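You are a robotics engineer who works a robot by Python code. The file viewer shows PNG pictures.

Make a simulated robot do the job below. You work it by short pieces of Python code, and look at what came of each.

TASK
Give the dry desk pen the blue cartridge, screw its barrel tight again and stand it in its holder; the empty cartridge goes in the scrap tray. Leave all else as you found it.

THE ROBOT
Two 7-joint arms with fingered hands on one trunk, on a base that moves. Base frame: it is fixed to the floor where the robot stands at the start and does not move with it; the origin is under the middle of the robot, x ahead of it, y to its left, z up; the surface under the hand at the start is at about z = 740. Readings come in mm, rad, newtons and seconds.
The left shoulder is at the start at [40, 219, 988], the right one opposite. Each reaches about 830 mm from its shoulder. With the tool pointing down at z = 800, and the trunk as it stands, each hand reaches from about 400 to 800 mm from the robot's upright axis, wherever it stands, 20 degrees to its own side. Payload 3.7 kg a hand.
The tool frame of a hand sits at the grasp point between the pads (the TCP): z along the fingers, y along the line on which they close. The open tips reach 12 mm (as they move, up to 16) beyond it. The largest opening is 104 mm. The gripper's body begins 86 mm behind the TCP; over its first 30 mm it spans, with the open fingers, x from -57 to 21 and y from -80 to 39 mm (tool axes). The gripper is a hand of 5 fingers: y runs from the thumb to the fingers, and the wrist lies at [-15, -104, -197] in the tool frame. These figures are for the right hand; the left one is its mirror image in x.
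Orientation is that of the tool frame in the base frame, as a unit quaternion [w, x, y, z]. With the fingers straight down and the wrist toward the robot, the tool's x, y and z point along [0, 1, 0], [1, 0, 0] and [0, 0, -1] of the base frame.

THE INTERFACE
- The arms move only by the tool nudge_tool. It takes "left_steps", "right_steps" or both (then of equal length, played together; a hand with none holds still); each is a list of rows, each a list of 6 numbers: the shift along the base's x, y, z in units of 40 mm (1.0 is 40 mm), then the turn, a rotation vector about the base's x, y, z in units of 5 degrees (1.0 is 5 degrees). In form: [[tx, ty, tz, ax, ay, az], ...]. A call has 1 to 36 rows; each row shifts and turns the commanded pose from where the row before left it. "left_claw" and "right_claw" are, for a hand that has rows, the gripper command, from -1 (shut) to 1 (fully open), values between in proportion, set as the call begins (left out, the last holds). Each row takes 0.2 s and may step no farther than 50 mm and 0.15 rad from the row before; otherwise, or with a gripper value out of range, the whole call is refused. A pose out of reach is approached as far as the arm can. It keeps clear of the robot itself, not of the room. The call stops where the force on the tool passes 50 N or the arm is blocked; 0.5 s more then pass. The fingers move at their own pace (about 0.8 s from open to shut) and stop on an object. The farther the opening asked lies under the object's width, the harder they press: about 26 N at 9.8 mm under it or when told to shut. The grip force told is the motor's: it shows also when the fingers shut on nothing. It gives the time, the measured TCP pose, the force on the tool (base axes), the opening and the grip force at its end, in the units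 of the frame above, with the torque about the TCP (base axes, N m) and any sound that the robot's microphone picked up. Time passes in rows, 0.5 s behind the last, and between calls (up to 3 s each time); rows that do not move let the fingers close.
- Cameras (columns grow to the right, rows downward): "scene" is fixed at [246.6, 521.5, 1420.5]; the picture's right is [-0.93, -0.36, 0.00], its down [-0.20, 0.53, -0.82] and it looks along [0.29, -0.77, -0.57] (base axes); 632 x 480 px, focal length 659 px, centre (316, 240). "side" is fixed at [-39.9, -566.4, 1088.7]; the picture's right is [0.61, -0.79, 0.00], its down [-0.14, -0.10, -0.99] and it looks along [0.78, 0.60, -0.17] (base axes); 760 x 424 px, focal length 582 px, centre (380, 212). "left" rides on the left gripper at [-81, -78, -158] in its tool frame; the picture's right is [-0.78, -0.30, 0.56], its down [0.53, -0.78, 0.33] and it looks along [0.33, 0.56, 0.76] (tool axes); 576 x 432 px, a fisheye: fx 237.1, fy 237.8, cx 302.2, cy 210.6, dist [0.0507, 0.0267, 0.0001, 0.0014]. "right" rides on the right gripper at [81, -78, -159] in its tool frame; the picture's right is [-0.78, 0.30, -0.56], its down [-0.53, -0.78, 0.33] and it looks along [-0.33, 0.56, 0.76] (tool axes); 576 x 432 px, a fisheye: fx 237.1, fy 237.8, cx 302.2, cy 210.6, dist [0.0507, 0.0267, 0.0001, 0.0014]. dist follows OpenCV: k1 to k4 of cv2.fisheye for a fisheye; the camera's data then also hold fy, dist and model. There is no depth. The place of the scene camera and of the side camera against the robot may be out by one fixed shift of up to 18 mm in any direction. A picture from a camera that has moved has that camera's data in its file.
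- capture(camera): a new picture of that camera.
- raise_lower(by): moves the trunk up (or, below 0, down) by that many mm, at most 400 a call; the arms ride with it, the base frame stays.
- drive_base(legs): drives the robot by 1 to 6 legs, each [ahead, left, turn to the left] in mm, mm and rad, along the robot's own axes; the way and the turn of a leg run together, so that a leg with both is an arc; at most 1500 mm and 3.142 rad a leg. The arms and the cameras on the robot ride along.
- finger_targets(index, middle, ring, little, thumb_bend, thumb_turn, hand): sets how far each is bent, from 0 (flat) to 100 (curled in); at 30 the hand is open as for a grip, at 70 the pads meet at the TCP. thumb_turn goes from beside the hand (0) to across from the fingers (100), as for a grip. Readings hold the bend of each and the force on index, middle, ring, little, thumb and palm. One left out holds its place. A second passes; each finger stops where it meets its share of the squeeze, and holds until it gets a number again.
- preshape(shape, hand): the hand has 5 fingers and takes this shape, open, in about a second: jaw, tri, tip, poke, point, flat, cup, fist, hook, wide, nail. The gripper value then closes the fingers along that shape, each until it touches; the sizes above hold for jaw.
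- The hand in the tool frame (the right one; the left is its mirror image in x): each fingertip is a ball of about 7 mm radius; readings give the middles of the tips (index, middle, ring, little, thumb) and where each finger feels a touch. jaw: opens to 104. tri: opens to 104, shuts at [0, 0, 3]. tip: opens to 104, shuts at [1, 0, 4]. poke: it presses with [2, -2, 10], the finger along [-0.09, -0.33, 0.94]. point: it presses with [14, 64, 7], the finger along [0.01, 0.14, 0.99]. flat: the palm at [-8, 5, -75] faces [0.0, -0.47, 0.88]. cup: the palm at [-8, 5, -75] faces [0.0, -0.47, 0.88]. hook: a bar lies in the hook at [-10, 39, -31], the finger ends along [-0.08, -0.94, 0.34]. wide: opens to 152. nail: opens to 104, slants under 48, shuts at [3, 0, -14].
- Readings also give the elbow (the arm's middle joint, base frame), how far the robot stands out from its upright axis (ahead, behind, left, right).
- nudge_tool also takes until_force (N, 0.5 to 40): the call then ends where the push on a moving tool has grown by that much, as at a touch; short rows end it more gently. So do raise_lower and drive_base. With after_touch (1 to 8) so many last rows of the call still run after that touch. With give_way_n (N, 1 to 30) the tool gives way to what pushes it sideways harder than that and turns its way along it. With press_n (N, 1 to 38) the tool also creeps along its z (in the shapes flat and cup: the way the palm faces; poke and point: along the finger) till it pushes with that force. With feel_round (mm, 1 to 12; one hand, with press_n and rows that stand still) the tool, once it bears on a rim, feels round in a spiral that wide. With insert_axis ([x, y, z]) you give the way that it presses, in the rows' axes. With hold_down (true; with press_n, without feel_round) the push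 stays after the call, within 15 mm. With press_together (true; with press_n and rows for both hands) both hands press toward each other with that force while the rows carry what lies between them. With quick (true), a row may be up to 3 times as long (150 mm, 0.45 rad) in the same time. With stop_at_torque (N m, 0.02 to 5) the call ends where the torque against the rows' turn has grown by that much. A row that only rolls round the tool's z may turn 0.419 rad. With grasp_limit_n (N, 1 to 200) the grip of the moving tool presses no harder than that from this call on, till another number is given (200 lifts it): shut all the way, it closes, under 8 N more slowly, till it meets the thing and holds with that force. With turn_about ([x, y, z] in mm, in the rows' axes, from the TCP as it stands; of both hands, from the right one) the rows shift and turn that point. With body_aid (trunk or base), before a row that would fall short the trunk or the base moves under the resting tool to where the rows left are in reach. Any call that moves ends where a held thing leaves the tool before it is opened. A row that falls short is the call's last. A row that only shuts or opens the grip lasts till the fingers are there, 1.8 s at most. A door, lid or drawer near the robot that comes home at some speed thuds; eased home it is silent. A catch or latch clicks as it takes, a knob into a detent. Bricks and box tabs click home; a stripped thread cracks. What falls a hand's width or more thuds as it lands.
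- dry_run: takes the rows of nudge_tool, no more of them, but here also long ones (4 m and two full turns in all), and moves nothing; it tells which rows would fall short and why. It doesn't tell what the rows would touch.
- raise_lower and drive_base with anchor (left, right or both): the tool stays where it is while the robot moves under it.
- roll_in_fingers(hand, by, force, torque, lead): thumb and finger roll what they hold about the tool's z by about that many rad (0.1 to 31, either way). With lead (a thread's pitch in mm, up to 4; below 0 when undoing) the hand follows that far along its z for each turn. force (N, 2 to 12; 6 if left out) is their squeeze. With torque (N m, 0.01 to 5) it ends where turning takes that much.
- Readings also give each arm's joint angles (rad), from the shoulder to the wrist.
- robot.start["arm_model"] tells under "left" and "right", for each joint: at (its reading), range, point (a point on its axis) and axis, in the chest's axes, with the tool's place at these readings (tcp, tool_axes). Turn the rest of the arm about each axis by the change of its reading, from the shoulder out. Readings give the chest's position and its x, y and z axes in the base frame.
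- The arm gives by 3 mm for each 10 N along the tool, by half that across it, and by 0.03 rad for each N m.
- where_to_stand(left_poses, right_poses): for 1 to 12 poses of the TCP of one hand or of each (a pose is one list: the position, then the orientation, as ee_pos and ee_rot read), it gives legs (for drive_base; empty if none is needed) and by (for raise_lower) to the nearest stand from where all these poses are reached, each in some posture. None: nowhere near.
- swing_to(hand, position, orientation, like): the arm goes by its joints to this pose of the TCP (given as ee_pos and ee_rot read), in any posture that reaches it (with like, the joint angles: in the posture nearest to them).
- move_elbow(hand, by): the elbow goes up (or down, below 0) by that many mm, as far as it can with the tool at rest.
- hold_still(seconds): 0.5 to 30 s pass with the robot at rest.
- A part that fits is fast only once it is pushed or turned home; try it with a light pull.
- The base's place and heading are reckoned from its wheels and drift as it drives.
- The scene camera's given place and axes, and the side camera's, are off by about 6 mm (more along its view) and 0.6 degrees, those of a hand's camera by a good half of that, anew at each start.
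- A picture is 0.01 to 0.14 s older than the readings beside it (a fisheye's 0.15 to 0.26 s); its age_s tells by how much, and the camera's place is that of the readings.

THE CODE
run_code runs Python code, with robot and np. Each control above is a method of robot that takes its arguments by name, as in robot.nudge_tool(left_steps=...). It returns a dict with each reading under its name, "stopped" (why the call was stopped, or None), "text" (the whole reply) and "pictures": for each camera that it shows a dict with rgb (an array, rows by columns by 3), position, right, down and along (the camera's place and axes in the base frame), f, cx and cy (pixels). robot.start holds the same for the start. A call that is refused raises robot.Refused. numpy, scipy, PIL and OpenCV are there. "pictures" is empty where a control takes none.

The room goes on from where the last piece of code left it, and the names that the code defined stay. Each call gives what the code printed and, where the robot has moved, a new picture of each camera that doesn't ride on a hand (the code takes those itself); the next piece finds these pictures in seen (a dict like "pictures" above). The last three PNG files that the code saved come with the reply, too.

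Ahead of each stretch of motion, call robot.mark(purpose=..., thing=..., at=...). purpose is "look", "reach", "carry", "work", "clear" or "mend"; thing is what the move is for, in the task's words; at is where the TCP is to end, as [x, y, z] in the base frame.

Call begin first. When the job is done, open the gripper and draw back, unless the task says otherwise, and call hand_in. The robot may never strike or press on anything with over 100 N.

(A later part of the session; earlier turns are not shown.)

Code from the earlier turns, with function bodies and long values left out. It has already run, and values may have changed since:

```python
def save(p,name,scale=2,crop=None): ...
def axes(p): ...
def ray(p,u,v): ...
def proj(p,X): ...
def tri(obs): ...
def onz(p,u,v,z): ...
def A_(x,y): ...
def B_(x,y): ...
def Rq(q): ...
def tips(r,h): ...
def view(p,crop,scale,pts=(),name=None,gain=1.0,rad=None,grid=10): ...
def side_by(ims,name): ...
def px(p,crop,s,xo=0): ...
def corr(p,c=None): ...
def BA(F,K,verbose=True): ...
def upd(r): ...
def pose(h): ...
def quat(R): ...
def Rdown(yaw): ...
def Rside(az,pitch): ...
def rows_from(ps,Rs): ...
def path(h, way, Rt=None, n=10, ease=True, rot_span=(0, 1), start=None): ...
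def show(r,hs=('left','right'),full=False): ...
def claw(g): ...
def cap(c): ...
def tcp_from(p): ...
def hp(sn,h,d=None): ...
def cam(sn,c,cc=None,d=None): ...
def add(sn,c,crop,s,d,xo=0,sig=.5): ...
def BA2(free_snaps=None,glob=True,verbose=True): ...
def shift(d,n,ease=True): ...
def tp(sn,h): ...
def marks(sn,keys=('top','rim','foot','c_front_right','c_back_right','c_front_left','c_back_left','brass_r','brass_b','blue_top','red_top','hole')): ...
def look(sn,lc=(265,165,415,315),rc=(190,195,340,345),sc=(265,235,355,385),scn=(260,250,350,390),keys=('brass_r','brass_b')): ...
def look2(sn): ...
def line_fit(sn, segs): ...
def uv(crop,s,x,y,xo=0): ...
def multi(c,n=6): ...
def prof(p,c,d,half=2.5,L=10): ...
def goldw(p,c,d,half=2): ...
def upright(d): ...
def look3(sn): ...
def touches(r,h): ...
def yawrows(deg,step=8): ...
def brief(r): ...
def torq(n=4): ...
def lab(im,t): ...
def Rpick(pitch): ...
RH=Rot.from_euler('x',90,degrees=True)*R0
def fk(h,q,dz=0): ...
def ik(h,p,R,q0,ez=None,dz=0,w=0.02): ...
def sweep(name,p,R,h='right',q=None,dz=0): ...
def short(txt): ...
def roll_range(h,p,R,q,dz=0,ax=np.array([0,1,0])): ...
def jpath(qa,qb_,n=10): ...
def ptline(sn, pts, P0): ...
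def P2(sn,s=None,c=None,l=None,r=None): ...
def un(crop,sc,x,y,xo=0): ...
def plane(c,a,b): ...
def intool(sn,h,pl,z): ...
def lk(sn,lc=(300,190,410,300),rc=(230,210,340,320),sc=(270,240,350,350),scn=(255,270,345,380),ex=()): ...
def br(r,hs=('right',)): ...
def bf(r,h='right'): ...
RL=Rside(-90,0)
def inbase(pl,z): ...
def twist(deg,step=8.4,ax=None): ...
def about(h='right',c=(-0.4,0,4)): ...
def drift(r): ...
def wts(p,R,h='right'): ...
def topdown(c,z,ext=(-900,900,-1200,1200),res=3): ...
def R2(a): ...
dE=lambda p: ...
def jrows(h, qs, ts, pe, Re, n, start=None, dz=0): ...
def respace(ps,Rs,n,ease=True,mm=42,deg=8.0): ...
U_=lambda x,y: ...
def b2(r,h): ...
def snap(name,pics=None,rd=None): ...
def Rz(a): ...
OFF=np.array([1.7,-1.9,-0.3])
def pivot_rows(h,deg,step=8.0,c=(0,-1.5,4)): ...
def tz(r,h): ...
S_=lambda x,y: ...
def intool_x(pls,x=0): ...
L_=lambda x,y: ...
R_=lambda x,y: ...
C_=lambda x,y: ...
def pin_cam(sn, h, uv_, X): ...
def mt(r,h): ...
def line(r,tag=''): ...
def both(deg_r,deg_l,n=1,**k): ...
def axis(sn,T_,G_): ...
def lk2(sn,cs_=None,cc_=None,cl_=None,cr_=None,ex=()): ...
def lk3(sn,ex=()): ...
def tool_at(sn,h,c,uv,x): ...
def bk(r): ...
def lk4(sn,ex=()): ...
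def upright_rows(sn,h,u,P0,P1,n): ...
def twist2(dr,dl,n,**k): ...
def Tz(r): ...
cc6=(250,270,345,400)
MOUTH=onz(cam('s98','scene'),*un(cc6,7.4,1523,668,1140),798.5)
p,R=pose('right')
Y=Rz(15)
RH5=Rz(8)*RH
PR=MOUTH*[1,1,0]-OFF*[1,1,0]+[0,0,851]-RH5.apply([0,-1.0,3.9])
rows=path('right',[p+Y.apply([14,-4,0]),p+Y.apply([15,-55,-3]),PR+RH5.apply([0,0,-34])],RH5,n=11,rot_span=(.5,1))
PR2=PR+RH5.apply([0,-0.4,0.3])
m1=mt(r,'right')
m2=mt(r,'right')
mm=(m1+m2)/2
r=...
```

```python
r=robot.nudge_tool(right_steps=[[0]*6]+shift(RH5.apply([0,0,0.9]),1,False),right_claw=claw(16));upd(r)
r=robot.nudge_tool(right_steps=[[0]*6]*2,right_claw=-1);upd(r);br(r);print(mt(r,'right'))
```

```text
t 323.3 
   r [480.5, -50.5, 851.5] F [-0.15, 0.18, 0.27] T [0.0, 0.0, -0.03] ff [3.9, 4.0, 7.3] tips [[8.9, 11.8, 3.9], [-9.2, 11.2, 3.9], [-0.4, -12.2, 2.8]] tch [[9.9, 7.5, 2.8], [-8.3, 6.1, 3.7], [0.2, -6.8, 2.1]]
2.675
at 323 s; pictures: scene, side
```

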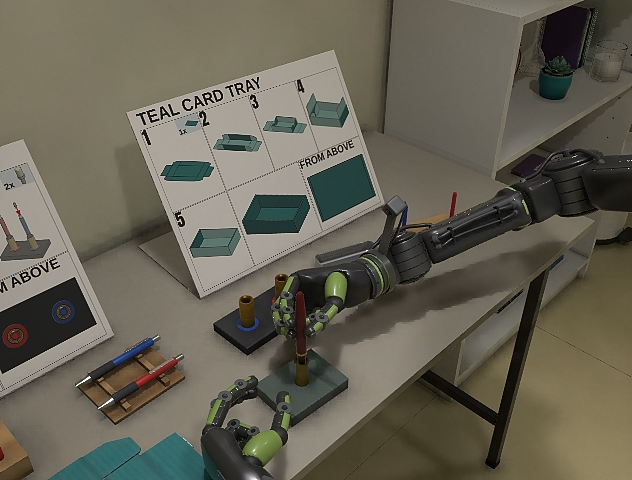

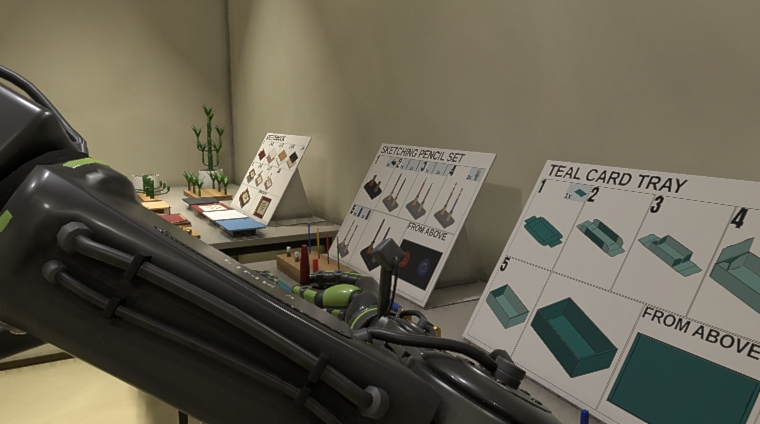

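```python
PL=np.array([MOUTH[0]-0.7,MOUTH[1]+4.4,816.6])
robot.mark(purpose='reach',thing='desk pen section (to hold it against the twist)',at=[float(x) for x in PL.round()])
rr=shift([0,0,22],6)+[[0]*6]*4
ll=path('left',[PL+[0,35,0],PL],RL,n=10)
r=robot.nudge_tool(right_steps=rr,left_steps=ll);upd(r);br(r,('right','left'));print(mt(r,'right'),PL)
lk('s101',lc=(270,190,400,310),rc=(220,200,340,320),sc=(275,265,345,345),scn=(265,300,335,385),ex=[MOUTH,MOUTH+[0,0,33.5],MOUTH+[0,0,6.5]])
side_by([view(cam('s101','left'),(270,190,400,310),8.25,list(tp('s101','left')[[0,1,4]]),gain=1.8,grid=20),view(cam('s101','scene'),(265,300,335,385),11.65,list(tp('s101','left')[[0,1,4]])+[MOUTH],gain=1.8,grid=20)],'c.png')
```

```text
t 325.7 
   r [481.0, -52.0, 873.3] F [-0.9, -0.7, 0.6] T [-0.01, 0.01, -0.01] ff [3.8, 4.1, 7.4] tips [[8.8, 9.8, 3.1], [-9.2, 11.2, 3.9], [-0.4, -12.2, 2.8]] tch [[9.5, 6.4, 2.9], [-8.4, 5.9, 4.6], [-0.3, -7.0, 2.2]]
   l [480.5, -45.2, 816.0] F [-0.5, 0.2, 0.1] T [-0.01, 0.02, 0.03] ff [0.0, 0.1, 0.1] tips [[-9.3, 19.1, 3.9], [9.2, 18.9, 4.0], [0.3, -19.4, 2.7]] tch []
2.975 [481.7 -45.5 816.6]
at 326 s; pictures: scene, side, c.png
```

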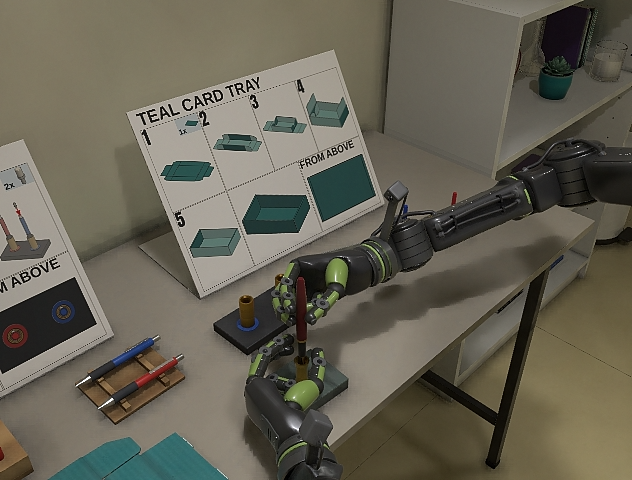

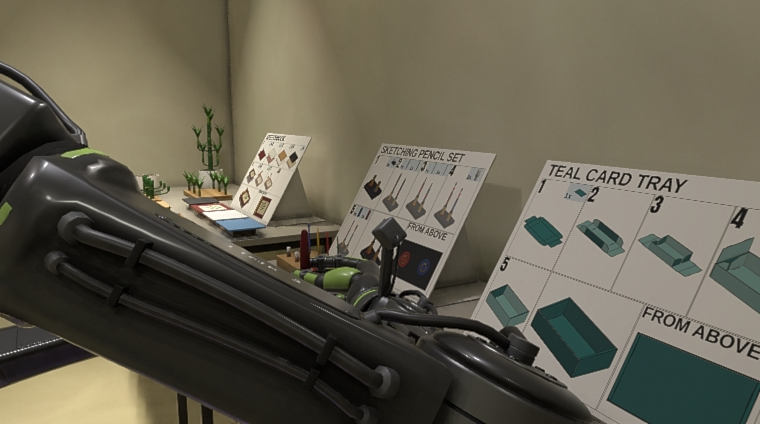

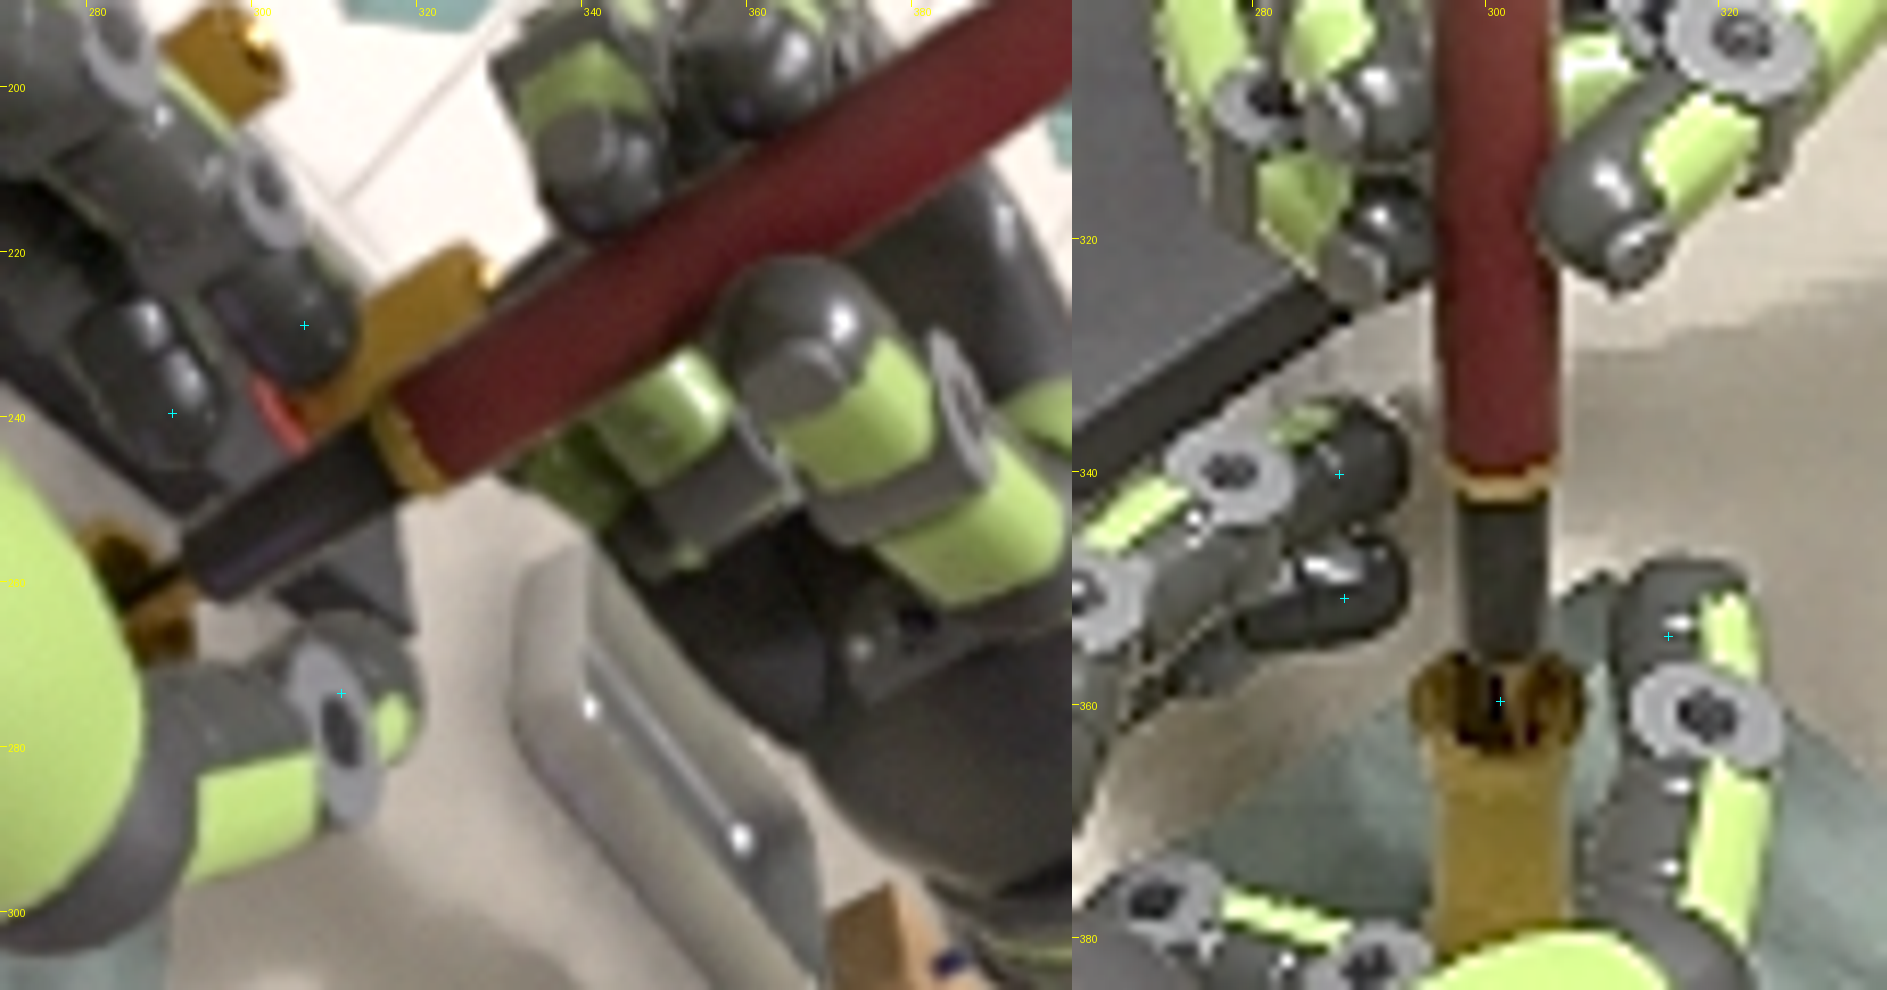

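```python
r=robot.nudge_tool(left_steps=shift([1.2,0,0],1,False)+[[0]*6]*2,left_claw=-1,grasp_limit_n=7);upd(r);br(r,('right','left'));print(mt(r,'left'),mt(r,'right'))
snap('s102')
side_by([view(cam('s102','left'),(270,190,400,310),8.25,list(tp('s102','left')[[0,1,4]]),gain=1.8,grid=20),view(cam('s102','scene'),(265,270,335,385),8.6,list(tp('s102','left')[[0,1,4]])+[MOUTH,MOUTH+[0,0,131]],gain=1.8,grid=20)],'c.png')
```

```text
t 326.8 
   r [480.9, -51.8, 873.4] F [-0.5, -0.3, -0.27] T [0.0, 0.04, 0.01] ff [4.2, 3.5, 7.7] tips [[8.8, 9.8, 3.1], [-9.2, 11.2, 3.9], [-0.4, -12.2, 2.8]] tch [[9.2, 7.4, 3.2], [-9.0, 6.0, 3.4], [0.1, -6.6, 2.0]]
   l [481.4, -44.1, 817.9] F [0.66, 0.68, 0.21] T [0.02, -0.01, -0.02] ff [0.9, 2.0, 1.9] tips [[-8.3, 8.7, 5.2], [8.9, 7.7, 5.2], [0.0, -14.2, 3.6]] tch [[-9.8, 3.4, 4.1], [7.9, 3.0, 3.9], [0.1, -7.0, 4.8]]
4.4 2.65
at 327 s; pictures: scene, side, c.png
```

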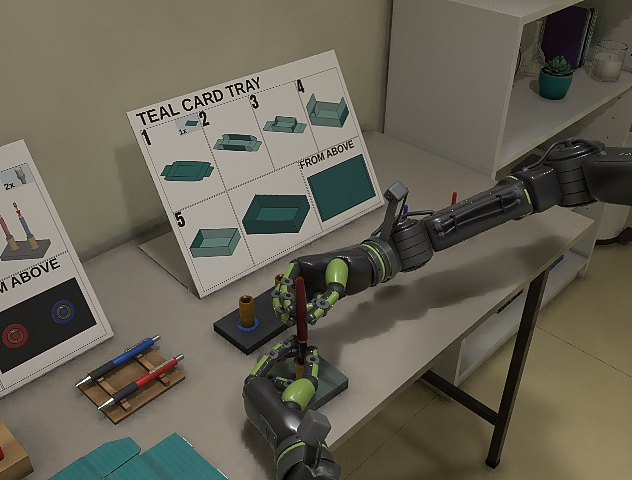

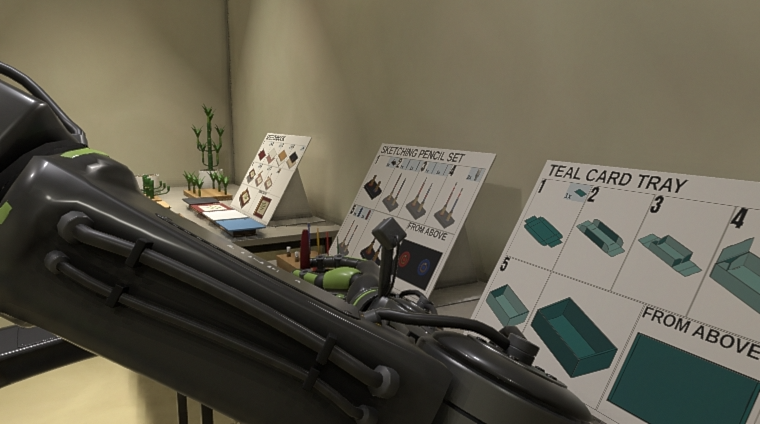

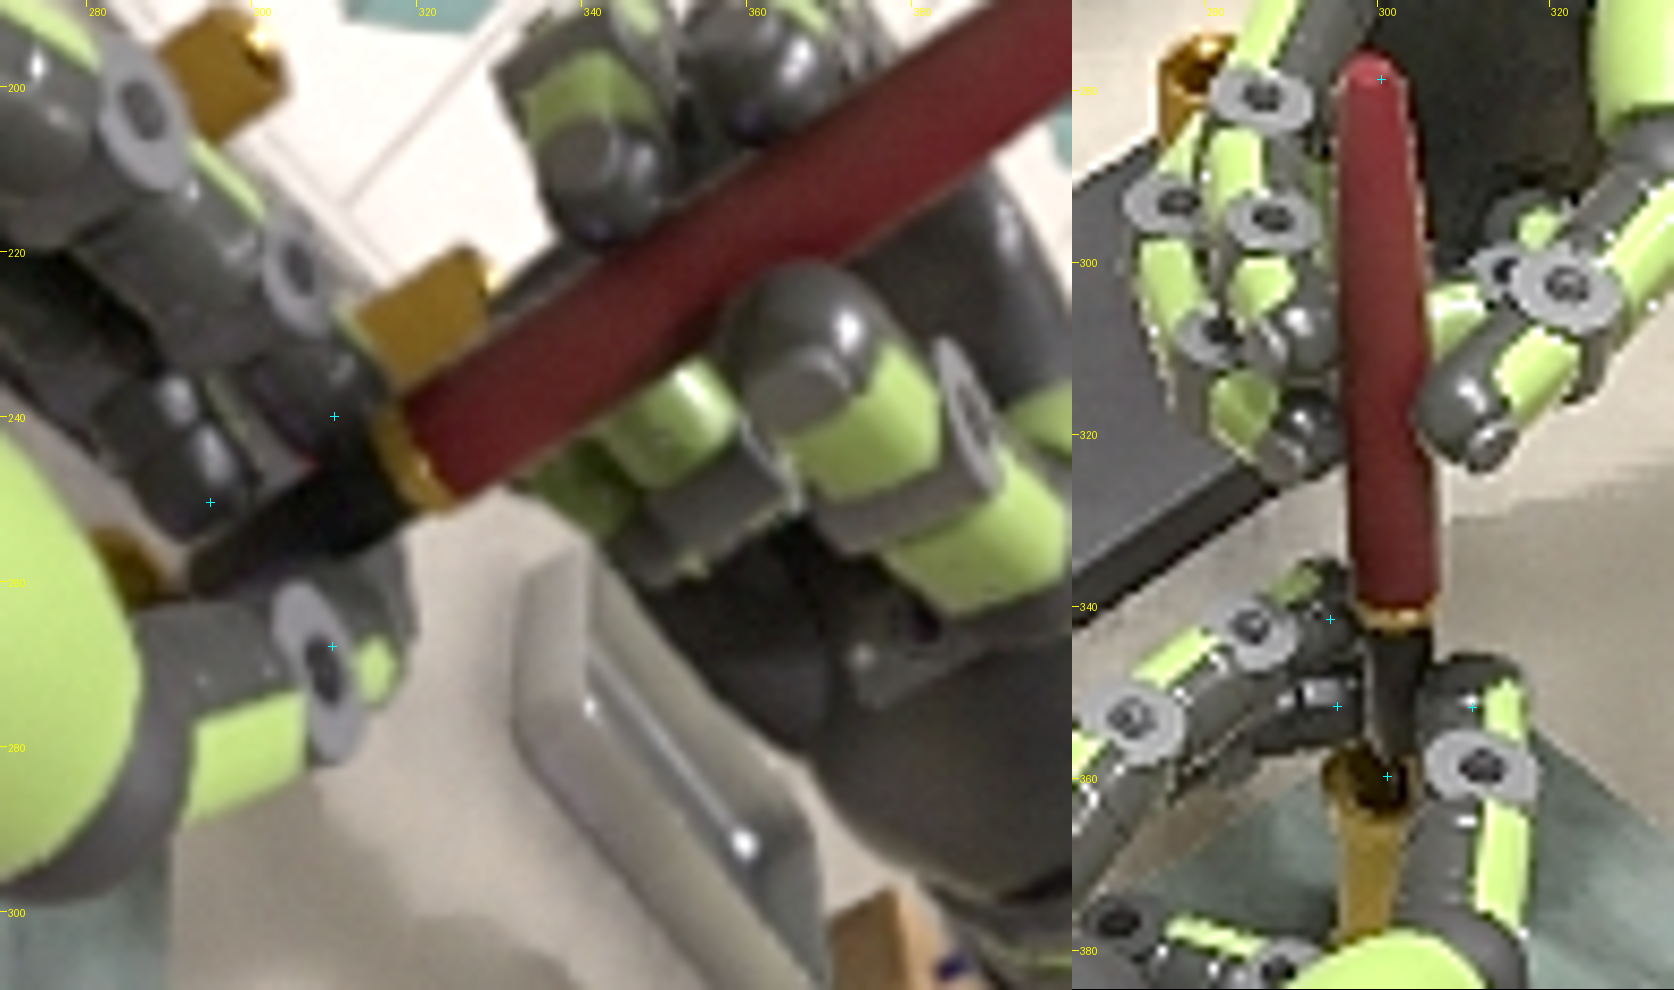

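```python
r=robot.hold_still(seconds=0.5);upd(r);br(r,('right','left'));print(mt(r,'left'),mt(r,'right'))
```

```text
t 327.3 
   r [480.9, -52.0, 873.3] F [-0.96, -0.31, 0.2] T [0.01, 0.03, 0.0] ff [4.3, 3.4, 7.8] tips [[8.8, 9.8, 3.1], [-9.2, 11.2, 3.9], [-0.4, -12.2, 2.8]] tch [[9.3, 6.6, 3.0], [-8.7, 5.9, 3.7], [-0.8, -7.1, 2.6]]
   l [481.0, -45.3, 818.5] F [0.8, 0.33, 0.36] T [-0.01, -0.02, -0.03] ff [3.7, 2.8, 5.7] tips [[-9.2, 8.8, 4.1], [9.4, 7.8, 3.4], [0.7, -12.8, 2.5]] tch [[-9.0, 4.5, 4.8], [8.3, 2.0, 4.1], [0.1, -7.8, 4.8]]
4.625 2.975
at 327 s; pictures: scene, side
```

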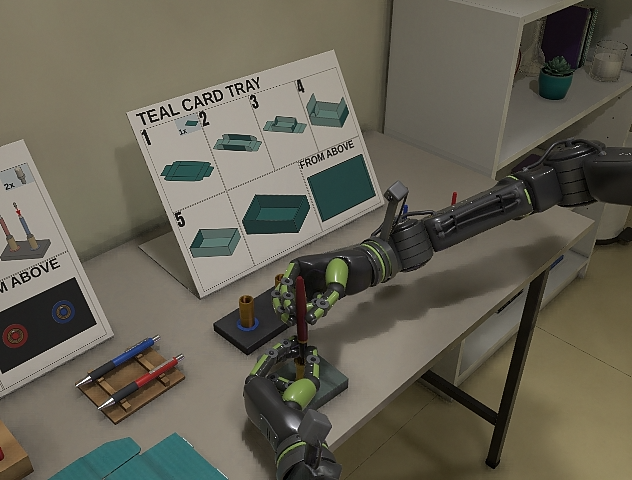

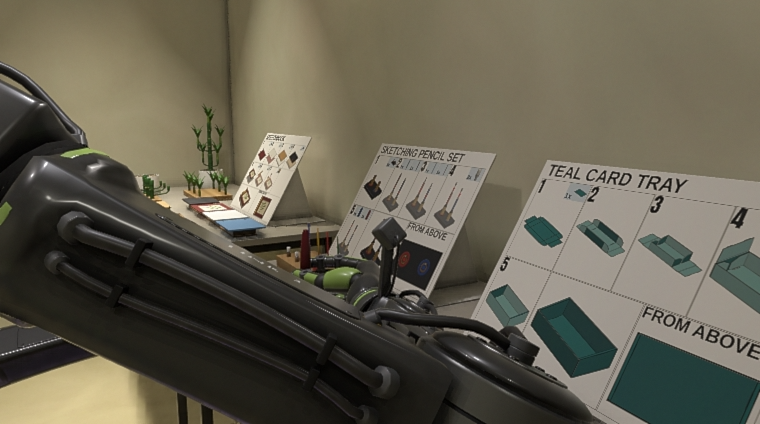

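```python
r=robot.nudge_tool(left_steps=[[0]*6]+shift([0.9,-1.8,-0.6],1,False),left_claw=claw(14.5));upd(r)
r=robot.nudge_tool(left_steps=[[0]*6]*3,left_claw=-1);upd(r);br(r,('right','left'));print(mt(r,'left'),mt(r,'right'))
if abs(mt(r,'left')-3.5)<0.7 and r['left_finger_force']>5:
    r=robot.nudge_tool(right_steps=[[0]*6]+shift(RH5.apply([0,0,-1.2]),1,False),right_claw=claw(16));upd(r);print(mt(r,'left'))
    r=robot.nudge_tool(right_steps=[[0]*6]*3,right_claw=-1);upd(r);br(r,('right','left'));print(mt(r,'left'),mt(r,'right'))
snap('s103')
side_by([view(cam('s103','left'),(270,190,400,310),8.25,list(tp('s103','left')[[0,1,4]]),gain=1.8,grid=20),view(cam('s103','scene'),(265,270,335,385),8.6,list(tp('s103','left')[[0,1,4]])+[MOUTH,MOUTH+[0,0,131]],gain=1.8,grid=20)],'c.png')
```

```text
t 330.1 
   r [480.9, -52.0, 873.4] F [-0.07, -0.12, -0.31] T [-0.01, 0.04, 0.0] ff [3.6, 3.3, 7.0] tips [[8.5, 11.6, 4.0], [-9.5, 10.4, 4.4], [-0.8, -12.2, 2.9]] tch [[8.2, 6.8, 3.1], [-8.7, 5.8, 4.4], [-1.1, -6.9, 2.0]]
   l [481.6, -47.9, 817.7] F [0.52, 0.06, 0.21] T [0.0, 0.03, -0.01] ff [4.1, 3.2, 7.2] tips [[-8.8, 9.0, 5.1], [9.7, 9.2, 3.9], [0.4, -11.3, 2.6]] tch [[-8.8, 4.3, 3.7], [8.9, 3.9, 2.7], [0.0, -6.2, 4.5]]
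3.85 2.875
4.125
t 333.0 
   r [480.7, -52.3, 873.0] F [-0.36, -0.13, -0.08] T [0.0, -0.01, -0.03] ff [3.2, 3.2, 6.6] tips [[9.8, 11.4, 4.1], [-8.8, 12.0, 2.7], [-0.4, -11.2, 3.4]] tch [[9.9, 6.6, 2.7], [-9.0, 7.3, 1.7], [-0.2, -6.0, 2.8]]
   l [481.5, -48.2, 817.5] F [0.55, 0.49, -0.01] T [0.01, 0.02, -0.01] ff [4.5, 3.2, 7.1] tips [[-8.8, 9.4, 5.1], [9.7, 9.2, 3.9], [0.4, -11.3, 2.6]] tch [[-8.7, 4.4, 3.4], [8.5, 3.4, 3.1], [0.5, -7.2, 3.6]]
3.425 2.5
at 333 s; pictures: scene, side, c.png
```

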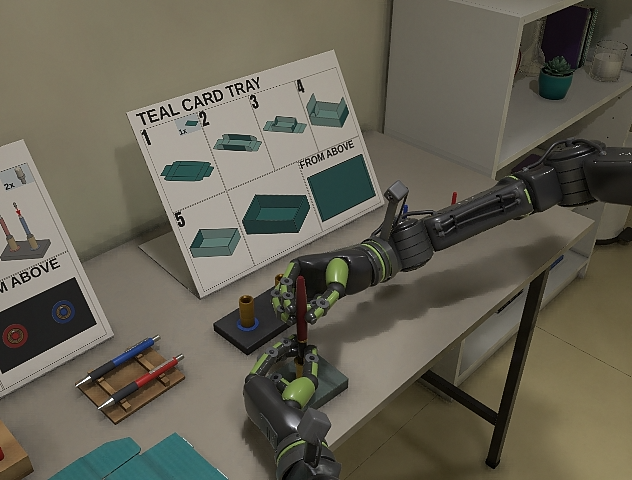

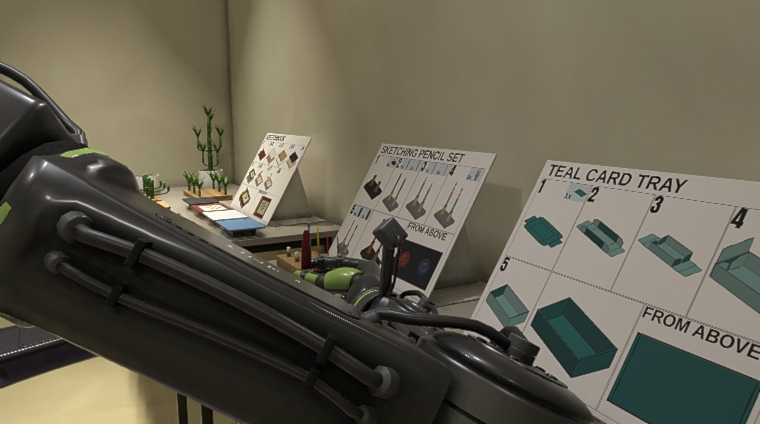

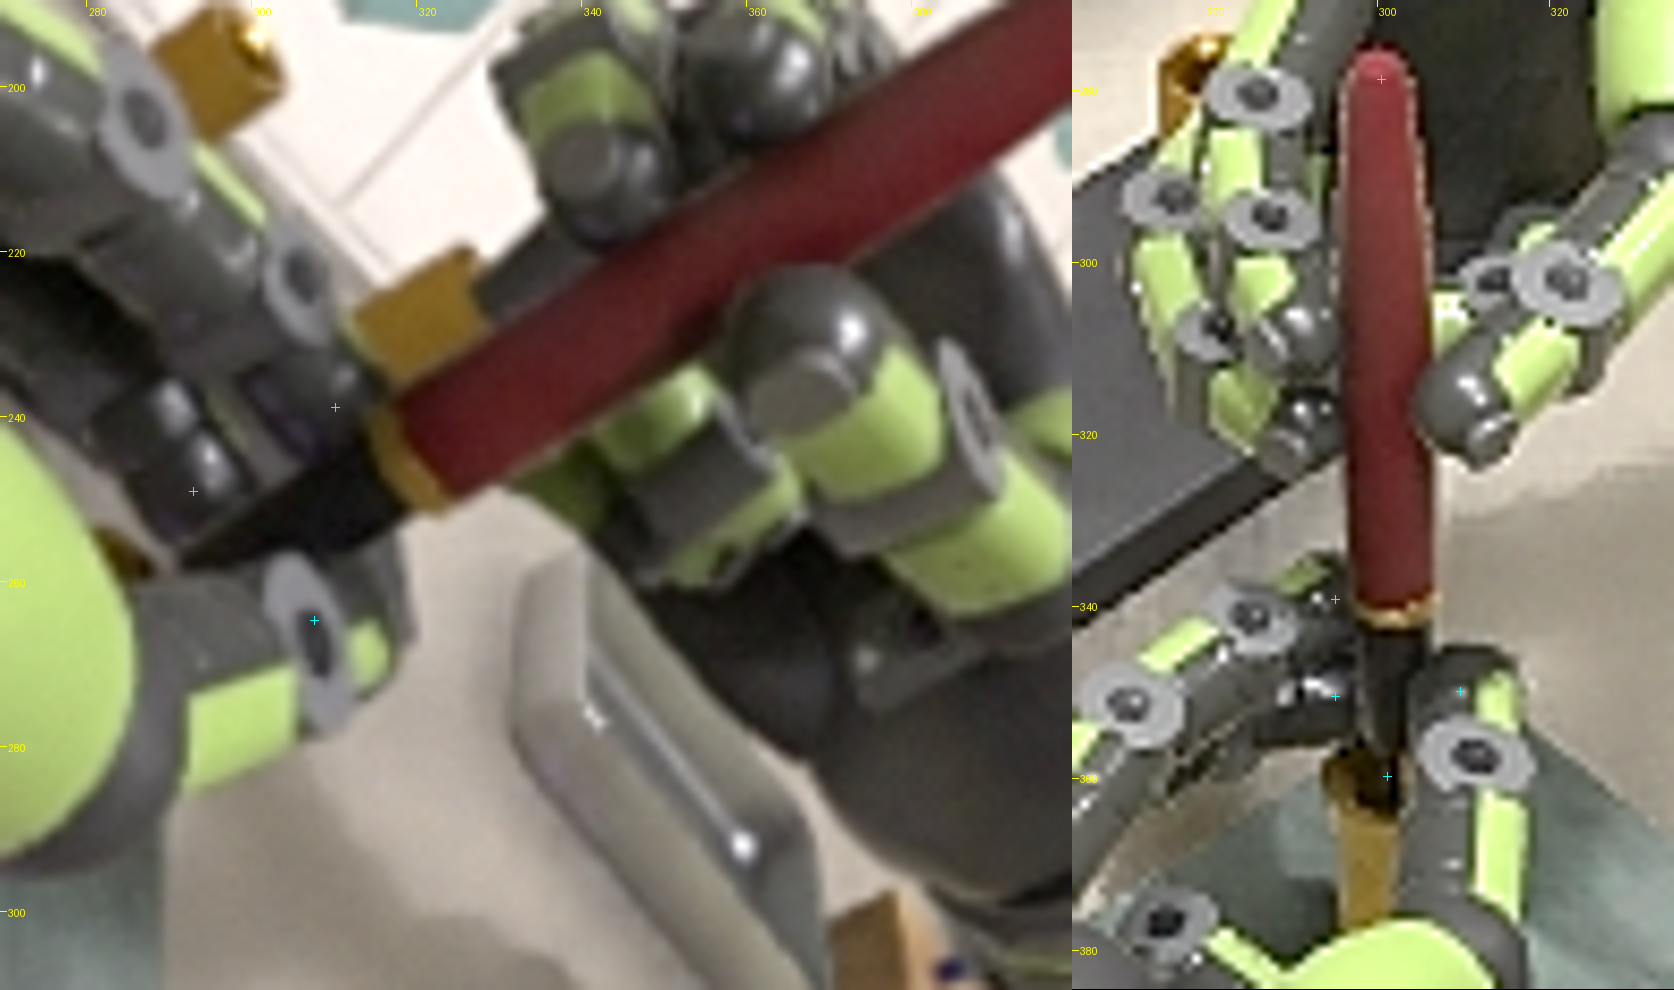

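```python
r=robot.nudge_tool(right_steps=[[0]*6]+shift(RH5.apply([0,0.6,-1.8]),1,False),right_claw=claw(16));upd(r);print(mt(r,'left'))
r=robot.nudge_tool(right_steps=[[0]*6]*3,right_claw=-1);upd(r);br(r,('right','left'));print(mt(r,'left'),mt(r,'right'))
```

```text
3.4
t 335.4 
   r [482.0, -54.1, 873.3] F [-0.16, 0.17, 0.0] T [0.0, -0.02, 0.02] ff [3.2, 3.0, 6.8] tips [[9.2, 8.7, 4.4], [-8.9, 9.0, 3.7], [0.1, -15.3, 3.5]] tch [[8.8, 3.4, 2.9], [-7.9, 4.0, 2.9], [-0.3, -9.8, 1.7]]
   l [481.3, -48.4, 817.4] F [0.51, -0.09, 0.07] T [-0.01, 0.03, 0.01] ff [4.5, 3.1, 7.1] tips [[-8.8, 9.2, 4.0], [9.7, 9.2, 3.9], [0.4, -11.3, 2.6]] tch [[-8.4, 4.2, 4.0], [8.2, 3.7, 2.8], [-0.5, -7.5, 3.2]]
3.3 2.3
at 335 s; pictures: scene, side
```

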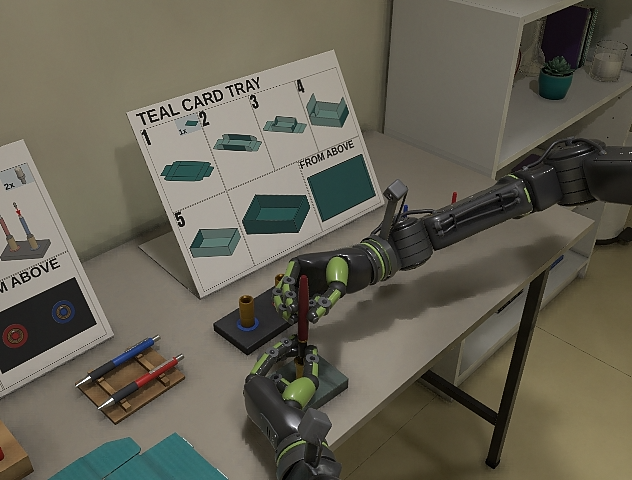

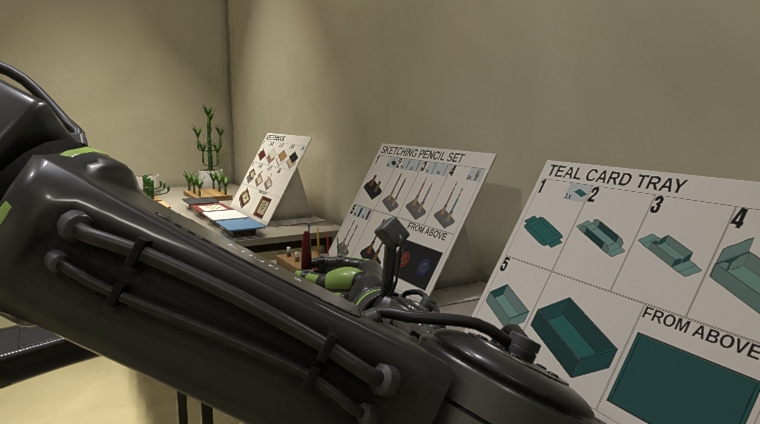

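```python
snap('s104')
ex=[MOUTH,MOUTH+[0,0,33.5],MOUTH+[0,0,131]]
side_by([view(cam(s,'scene'),(275,265,330,370),9,ex,gain=1.8,grid=10) for s in('s101','s103','s104')]+[view(cam(s,'side'),(290,220,325,280),12,ex,gain=1.8,grid=10) for s in('s101','s103','s104')][:0],'b.png')
side_by([view(cam(s,'side'),(285,220,330,285),12,ex,gain=1.8,grid=10) for s in('s101','s103','s104')],'c.png')
```

```text
at 335 s; pictures: b.png, c.png
```

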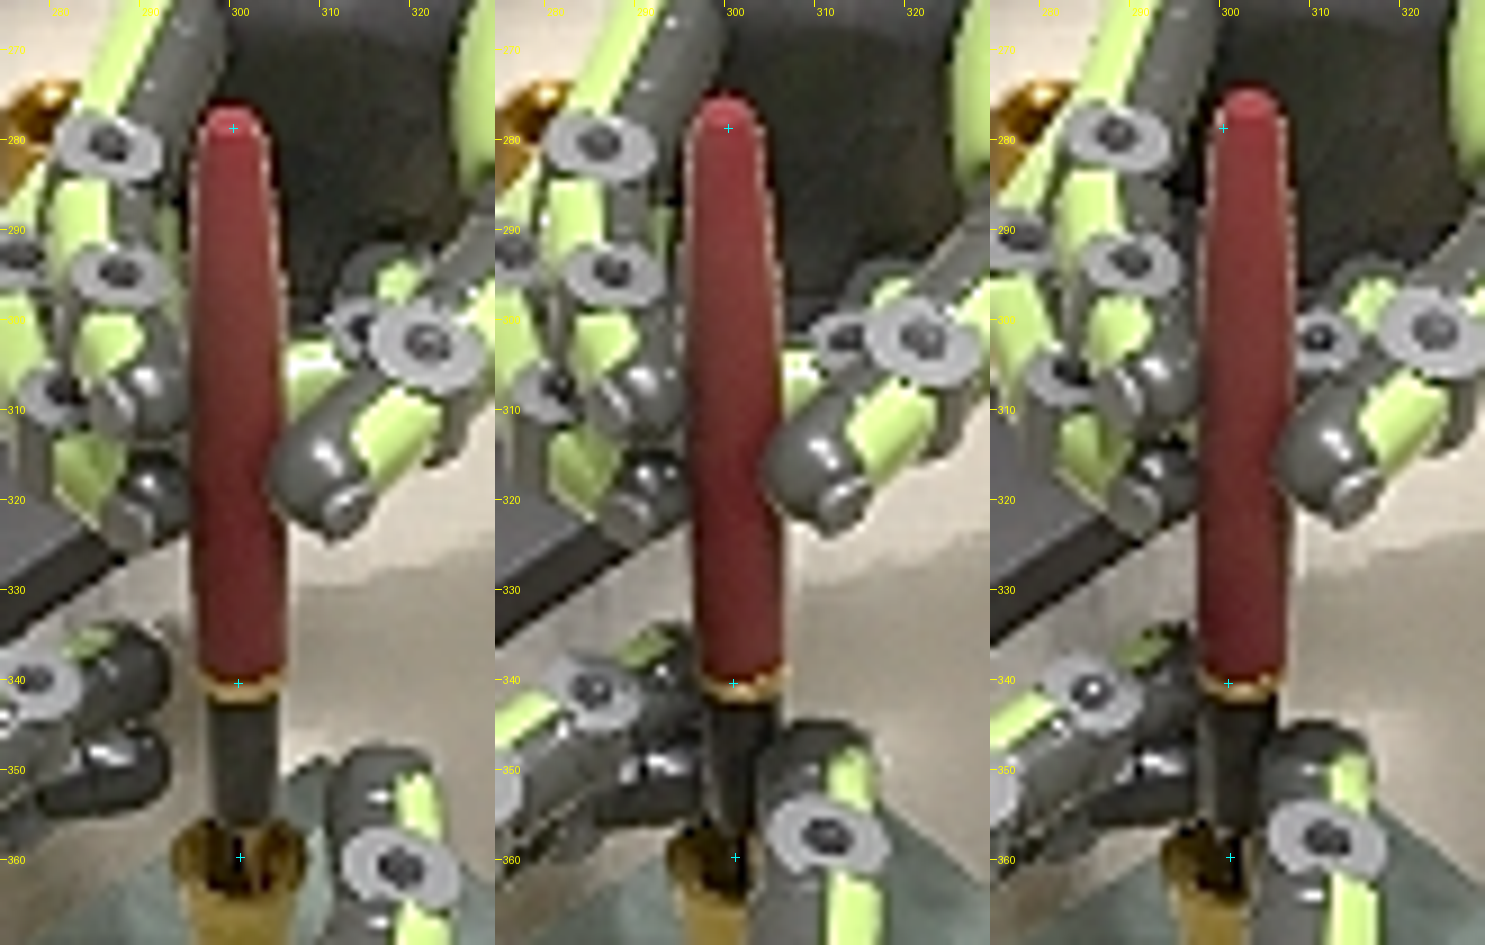

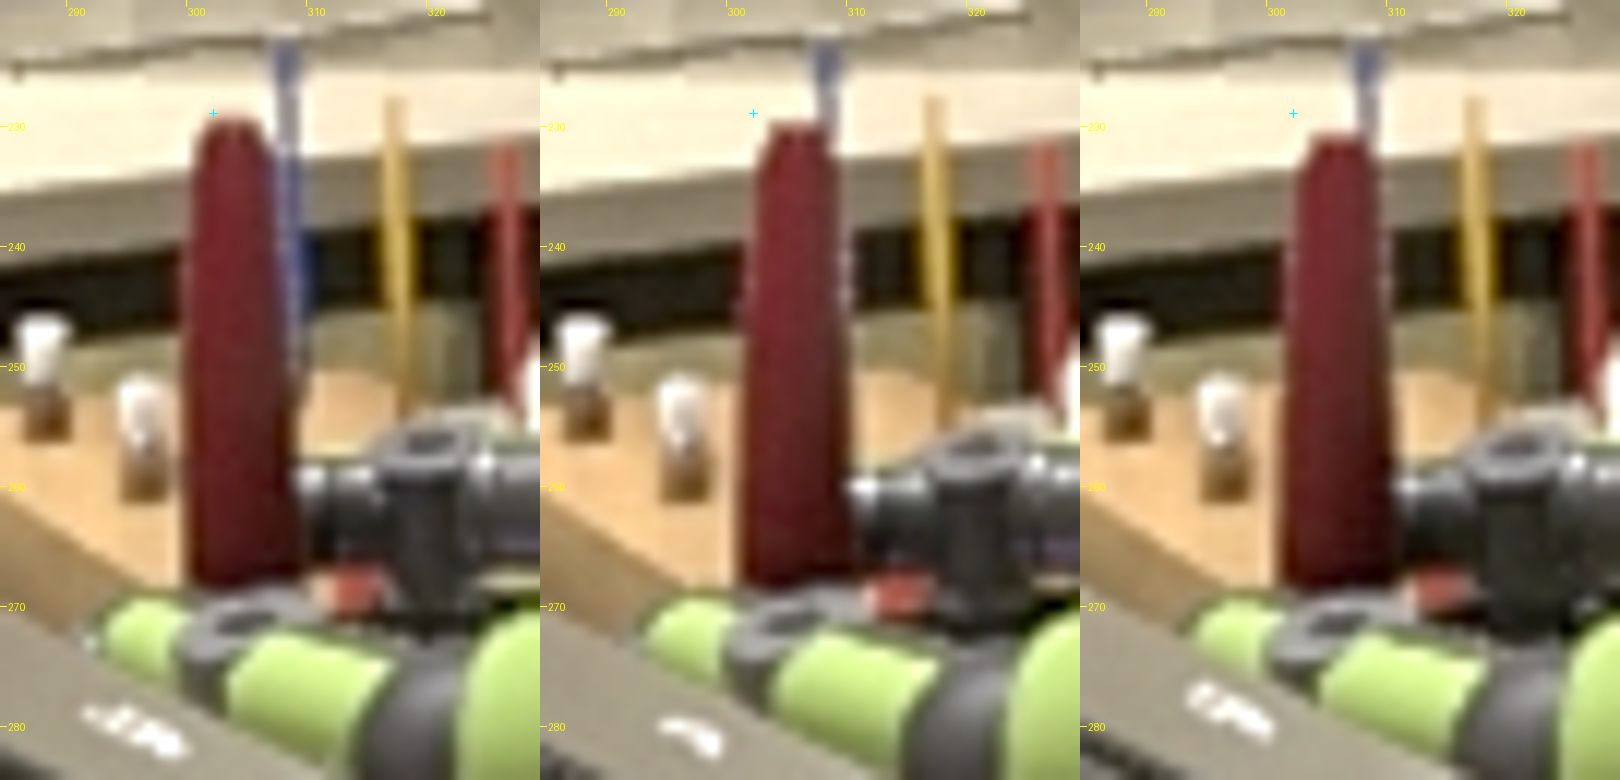

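```python
r=robot.nudge_tool(right_steps=shift(RH5.apply([0,-1.8,-2.9]),1,False),right_claw=claw(15));upd(r);print(mt(r,'left'),r['right_finger forces'])
r=robot.nudge_tool(right_steps=[[0]*6]*3,right_claw=-1);upd(r);br(r,('right','left'));print(mt(r,'left'),mt(r,'right'))
snap('s105')
side_by([view(cam('s105','scene'),(275,265,330,370),9,ex,gain=1.8,grid=10),view(cam('s105','side'),(285,220,330,285),14,ex,gain=1.8,grid=10)],'c.png')
```

```text
3.45 [0.0, 0.0, 0.0, 0.0, 0.0, 0.0]
t 338.4 
   r [481.5, -57.1, 874.6] F [0.29, -0.16, 0.52] T [0.0, -0.02, 0.0] ff [3.7, 4.7, 8.2] tips [[7.6, 10.8, 4.4], [-9.0, 10.1, 5.2], [-0.3, -13.9, 2.7]] tch [[7.9, 4.9, 5.1], [-8.5, 5.1, 4.7], [0.0, -8.1, 5.1]]
   l [482.6, -47.8, 816.6] F [-0.3, 0.46, 0.02] T [-0.03, 0.01, 0.02] ff [4.2, 3.0, 7.6] tips [[-8.8, 9.2, 4.0], [9.7, 9.2, 3.9], [0.4, -11.3, 2.6]] tch [[-8.6, 3.1, 3.8], [9.0, 4.4, 3.4], [0.7, -7.0, 3.5]]
3.55 5.0
at 338 s; pictures: scene, side, c.png
```

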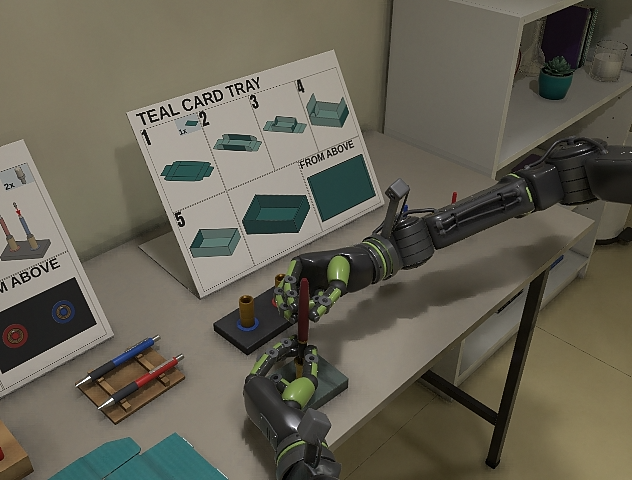

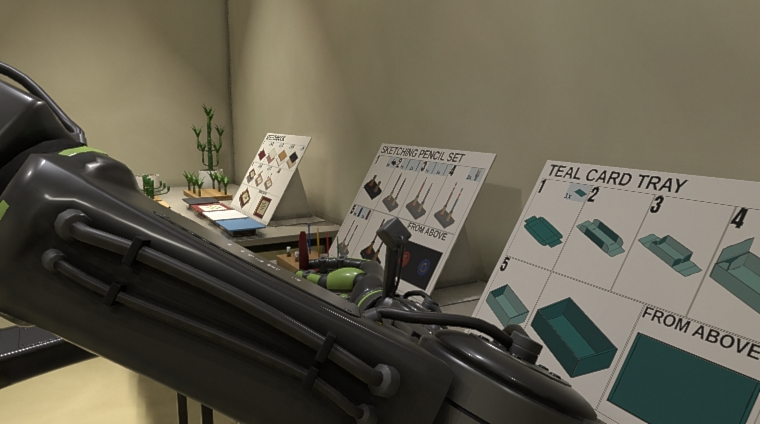

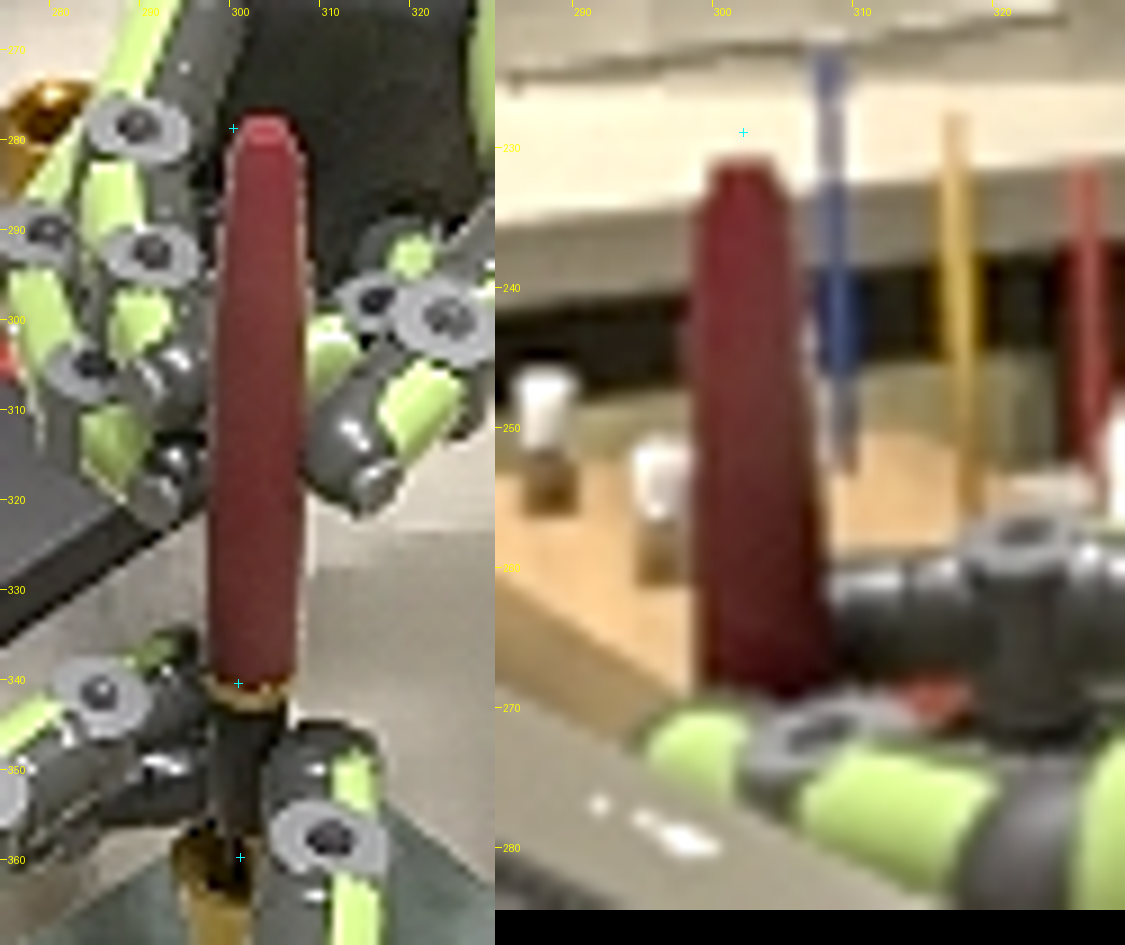

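```python
r=robot.nudge_tool(right_steps=shift(RH5.apply([0,0,1.9]),1,False),right_claw=claw(15));upd(r)
snap('s106')
r=robot.nudge_tool(right_steps=[[0]*6]*2,right_claw=-1,grasp_limit_n=8.5);upd(r);br(r,('right','left'));print(mt(r,'left'),mt(r,'right'))
snap('s107')
side_by([view(cam(s,'scene'),(275,265,330,370),8,ex,gain=1.8,grid=10) for s in('s106','s107')]+[view(cam(s,'side'),(290,220,320,285),13,ex,gain=1.8,grid=10) for s in('s106','s107')],'c.png')
```

```text
t 340.4 
   r [482.1, -54.0, 873.0] F [-0.02, 0.05, 0.02] T [-0.01, 0.0, -0.02] ff [4.1, 4.4, 8.3] tips [[8.6, 9.3, 4.8], [-9.2, 10.8, 3.6], [-0.1, -13.2, 2.9]] tch [[8.9, 4.8, 3.4], [-8.4, 6.1, 2.9], [-0.2, -8.3, 2.2]]
   l [482.7, -48.1, 816.6] F [-0.15, -0.02, 0.13] T [-0.01, 0.0, 0.0] ff [4.5, 3.1, 7.7] tips [[-8.8, 9.2, 4.0], [9.7, 9.2, 3.9], [-1.3, -11.1, 2.8]] tch [[-9.3, 3.8, 4.6], [8.9, 3.4, 3.1], [-0.8, -6.7, 3.8]]
3.8249999999999997 2.675
at 340 s; pictures: scene, side, c.png
```

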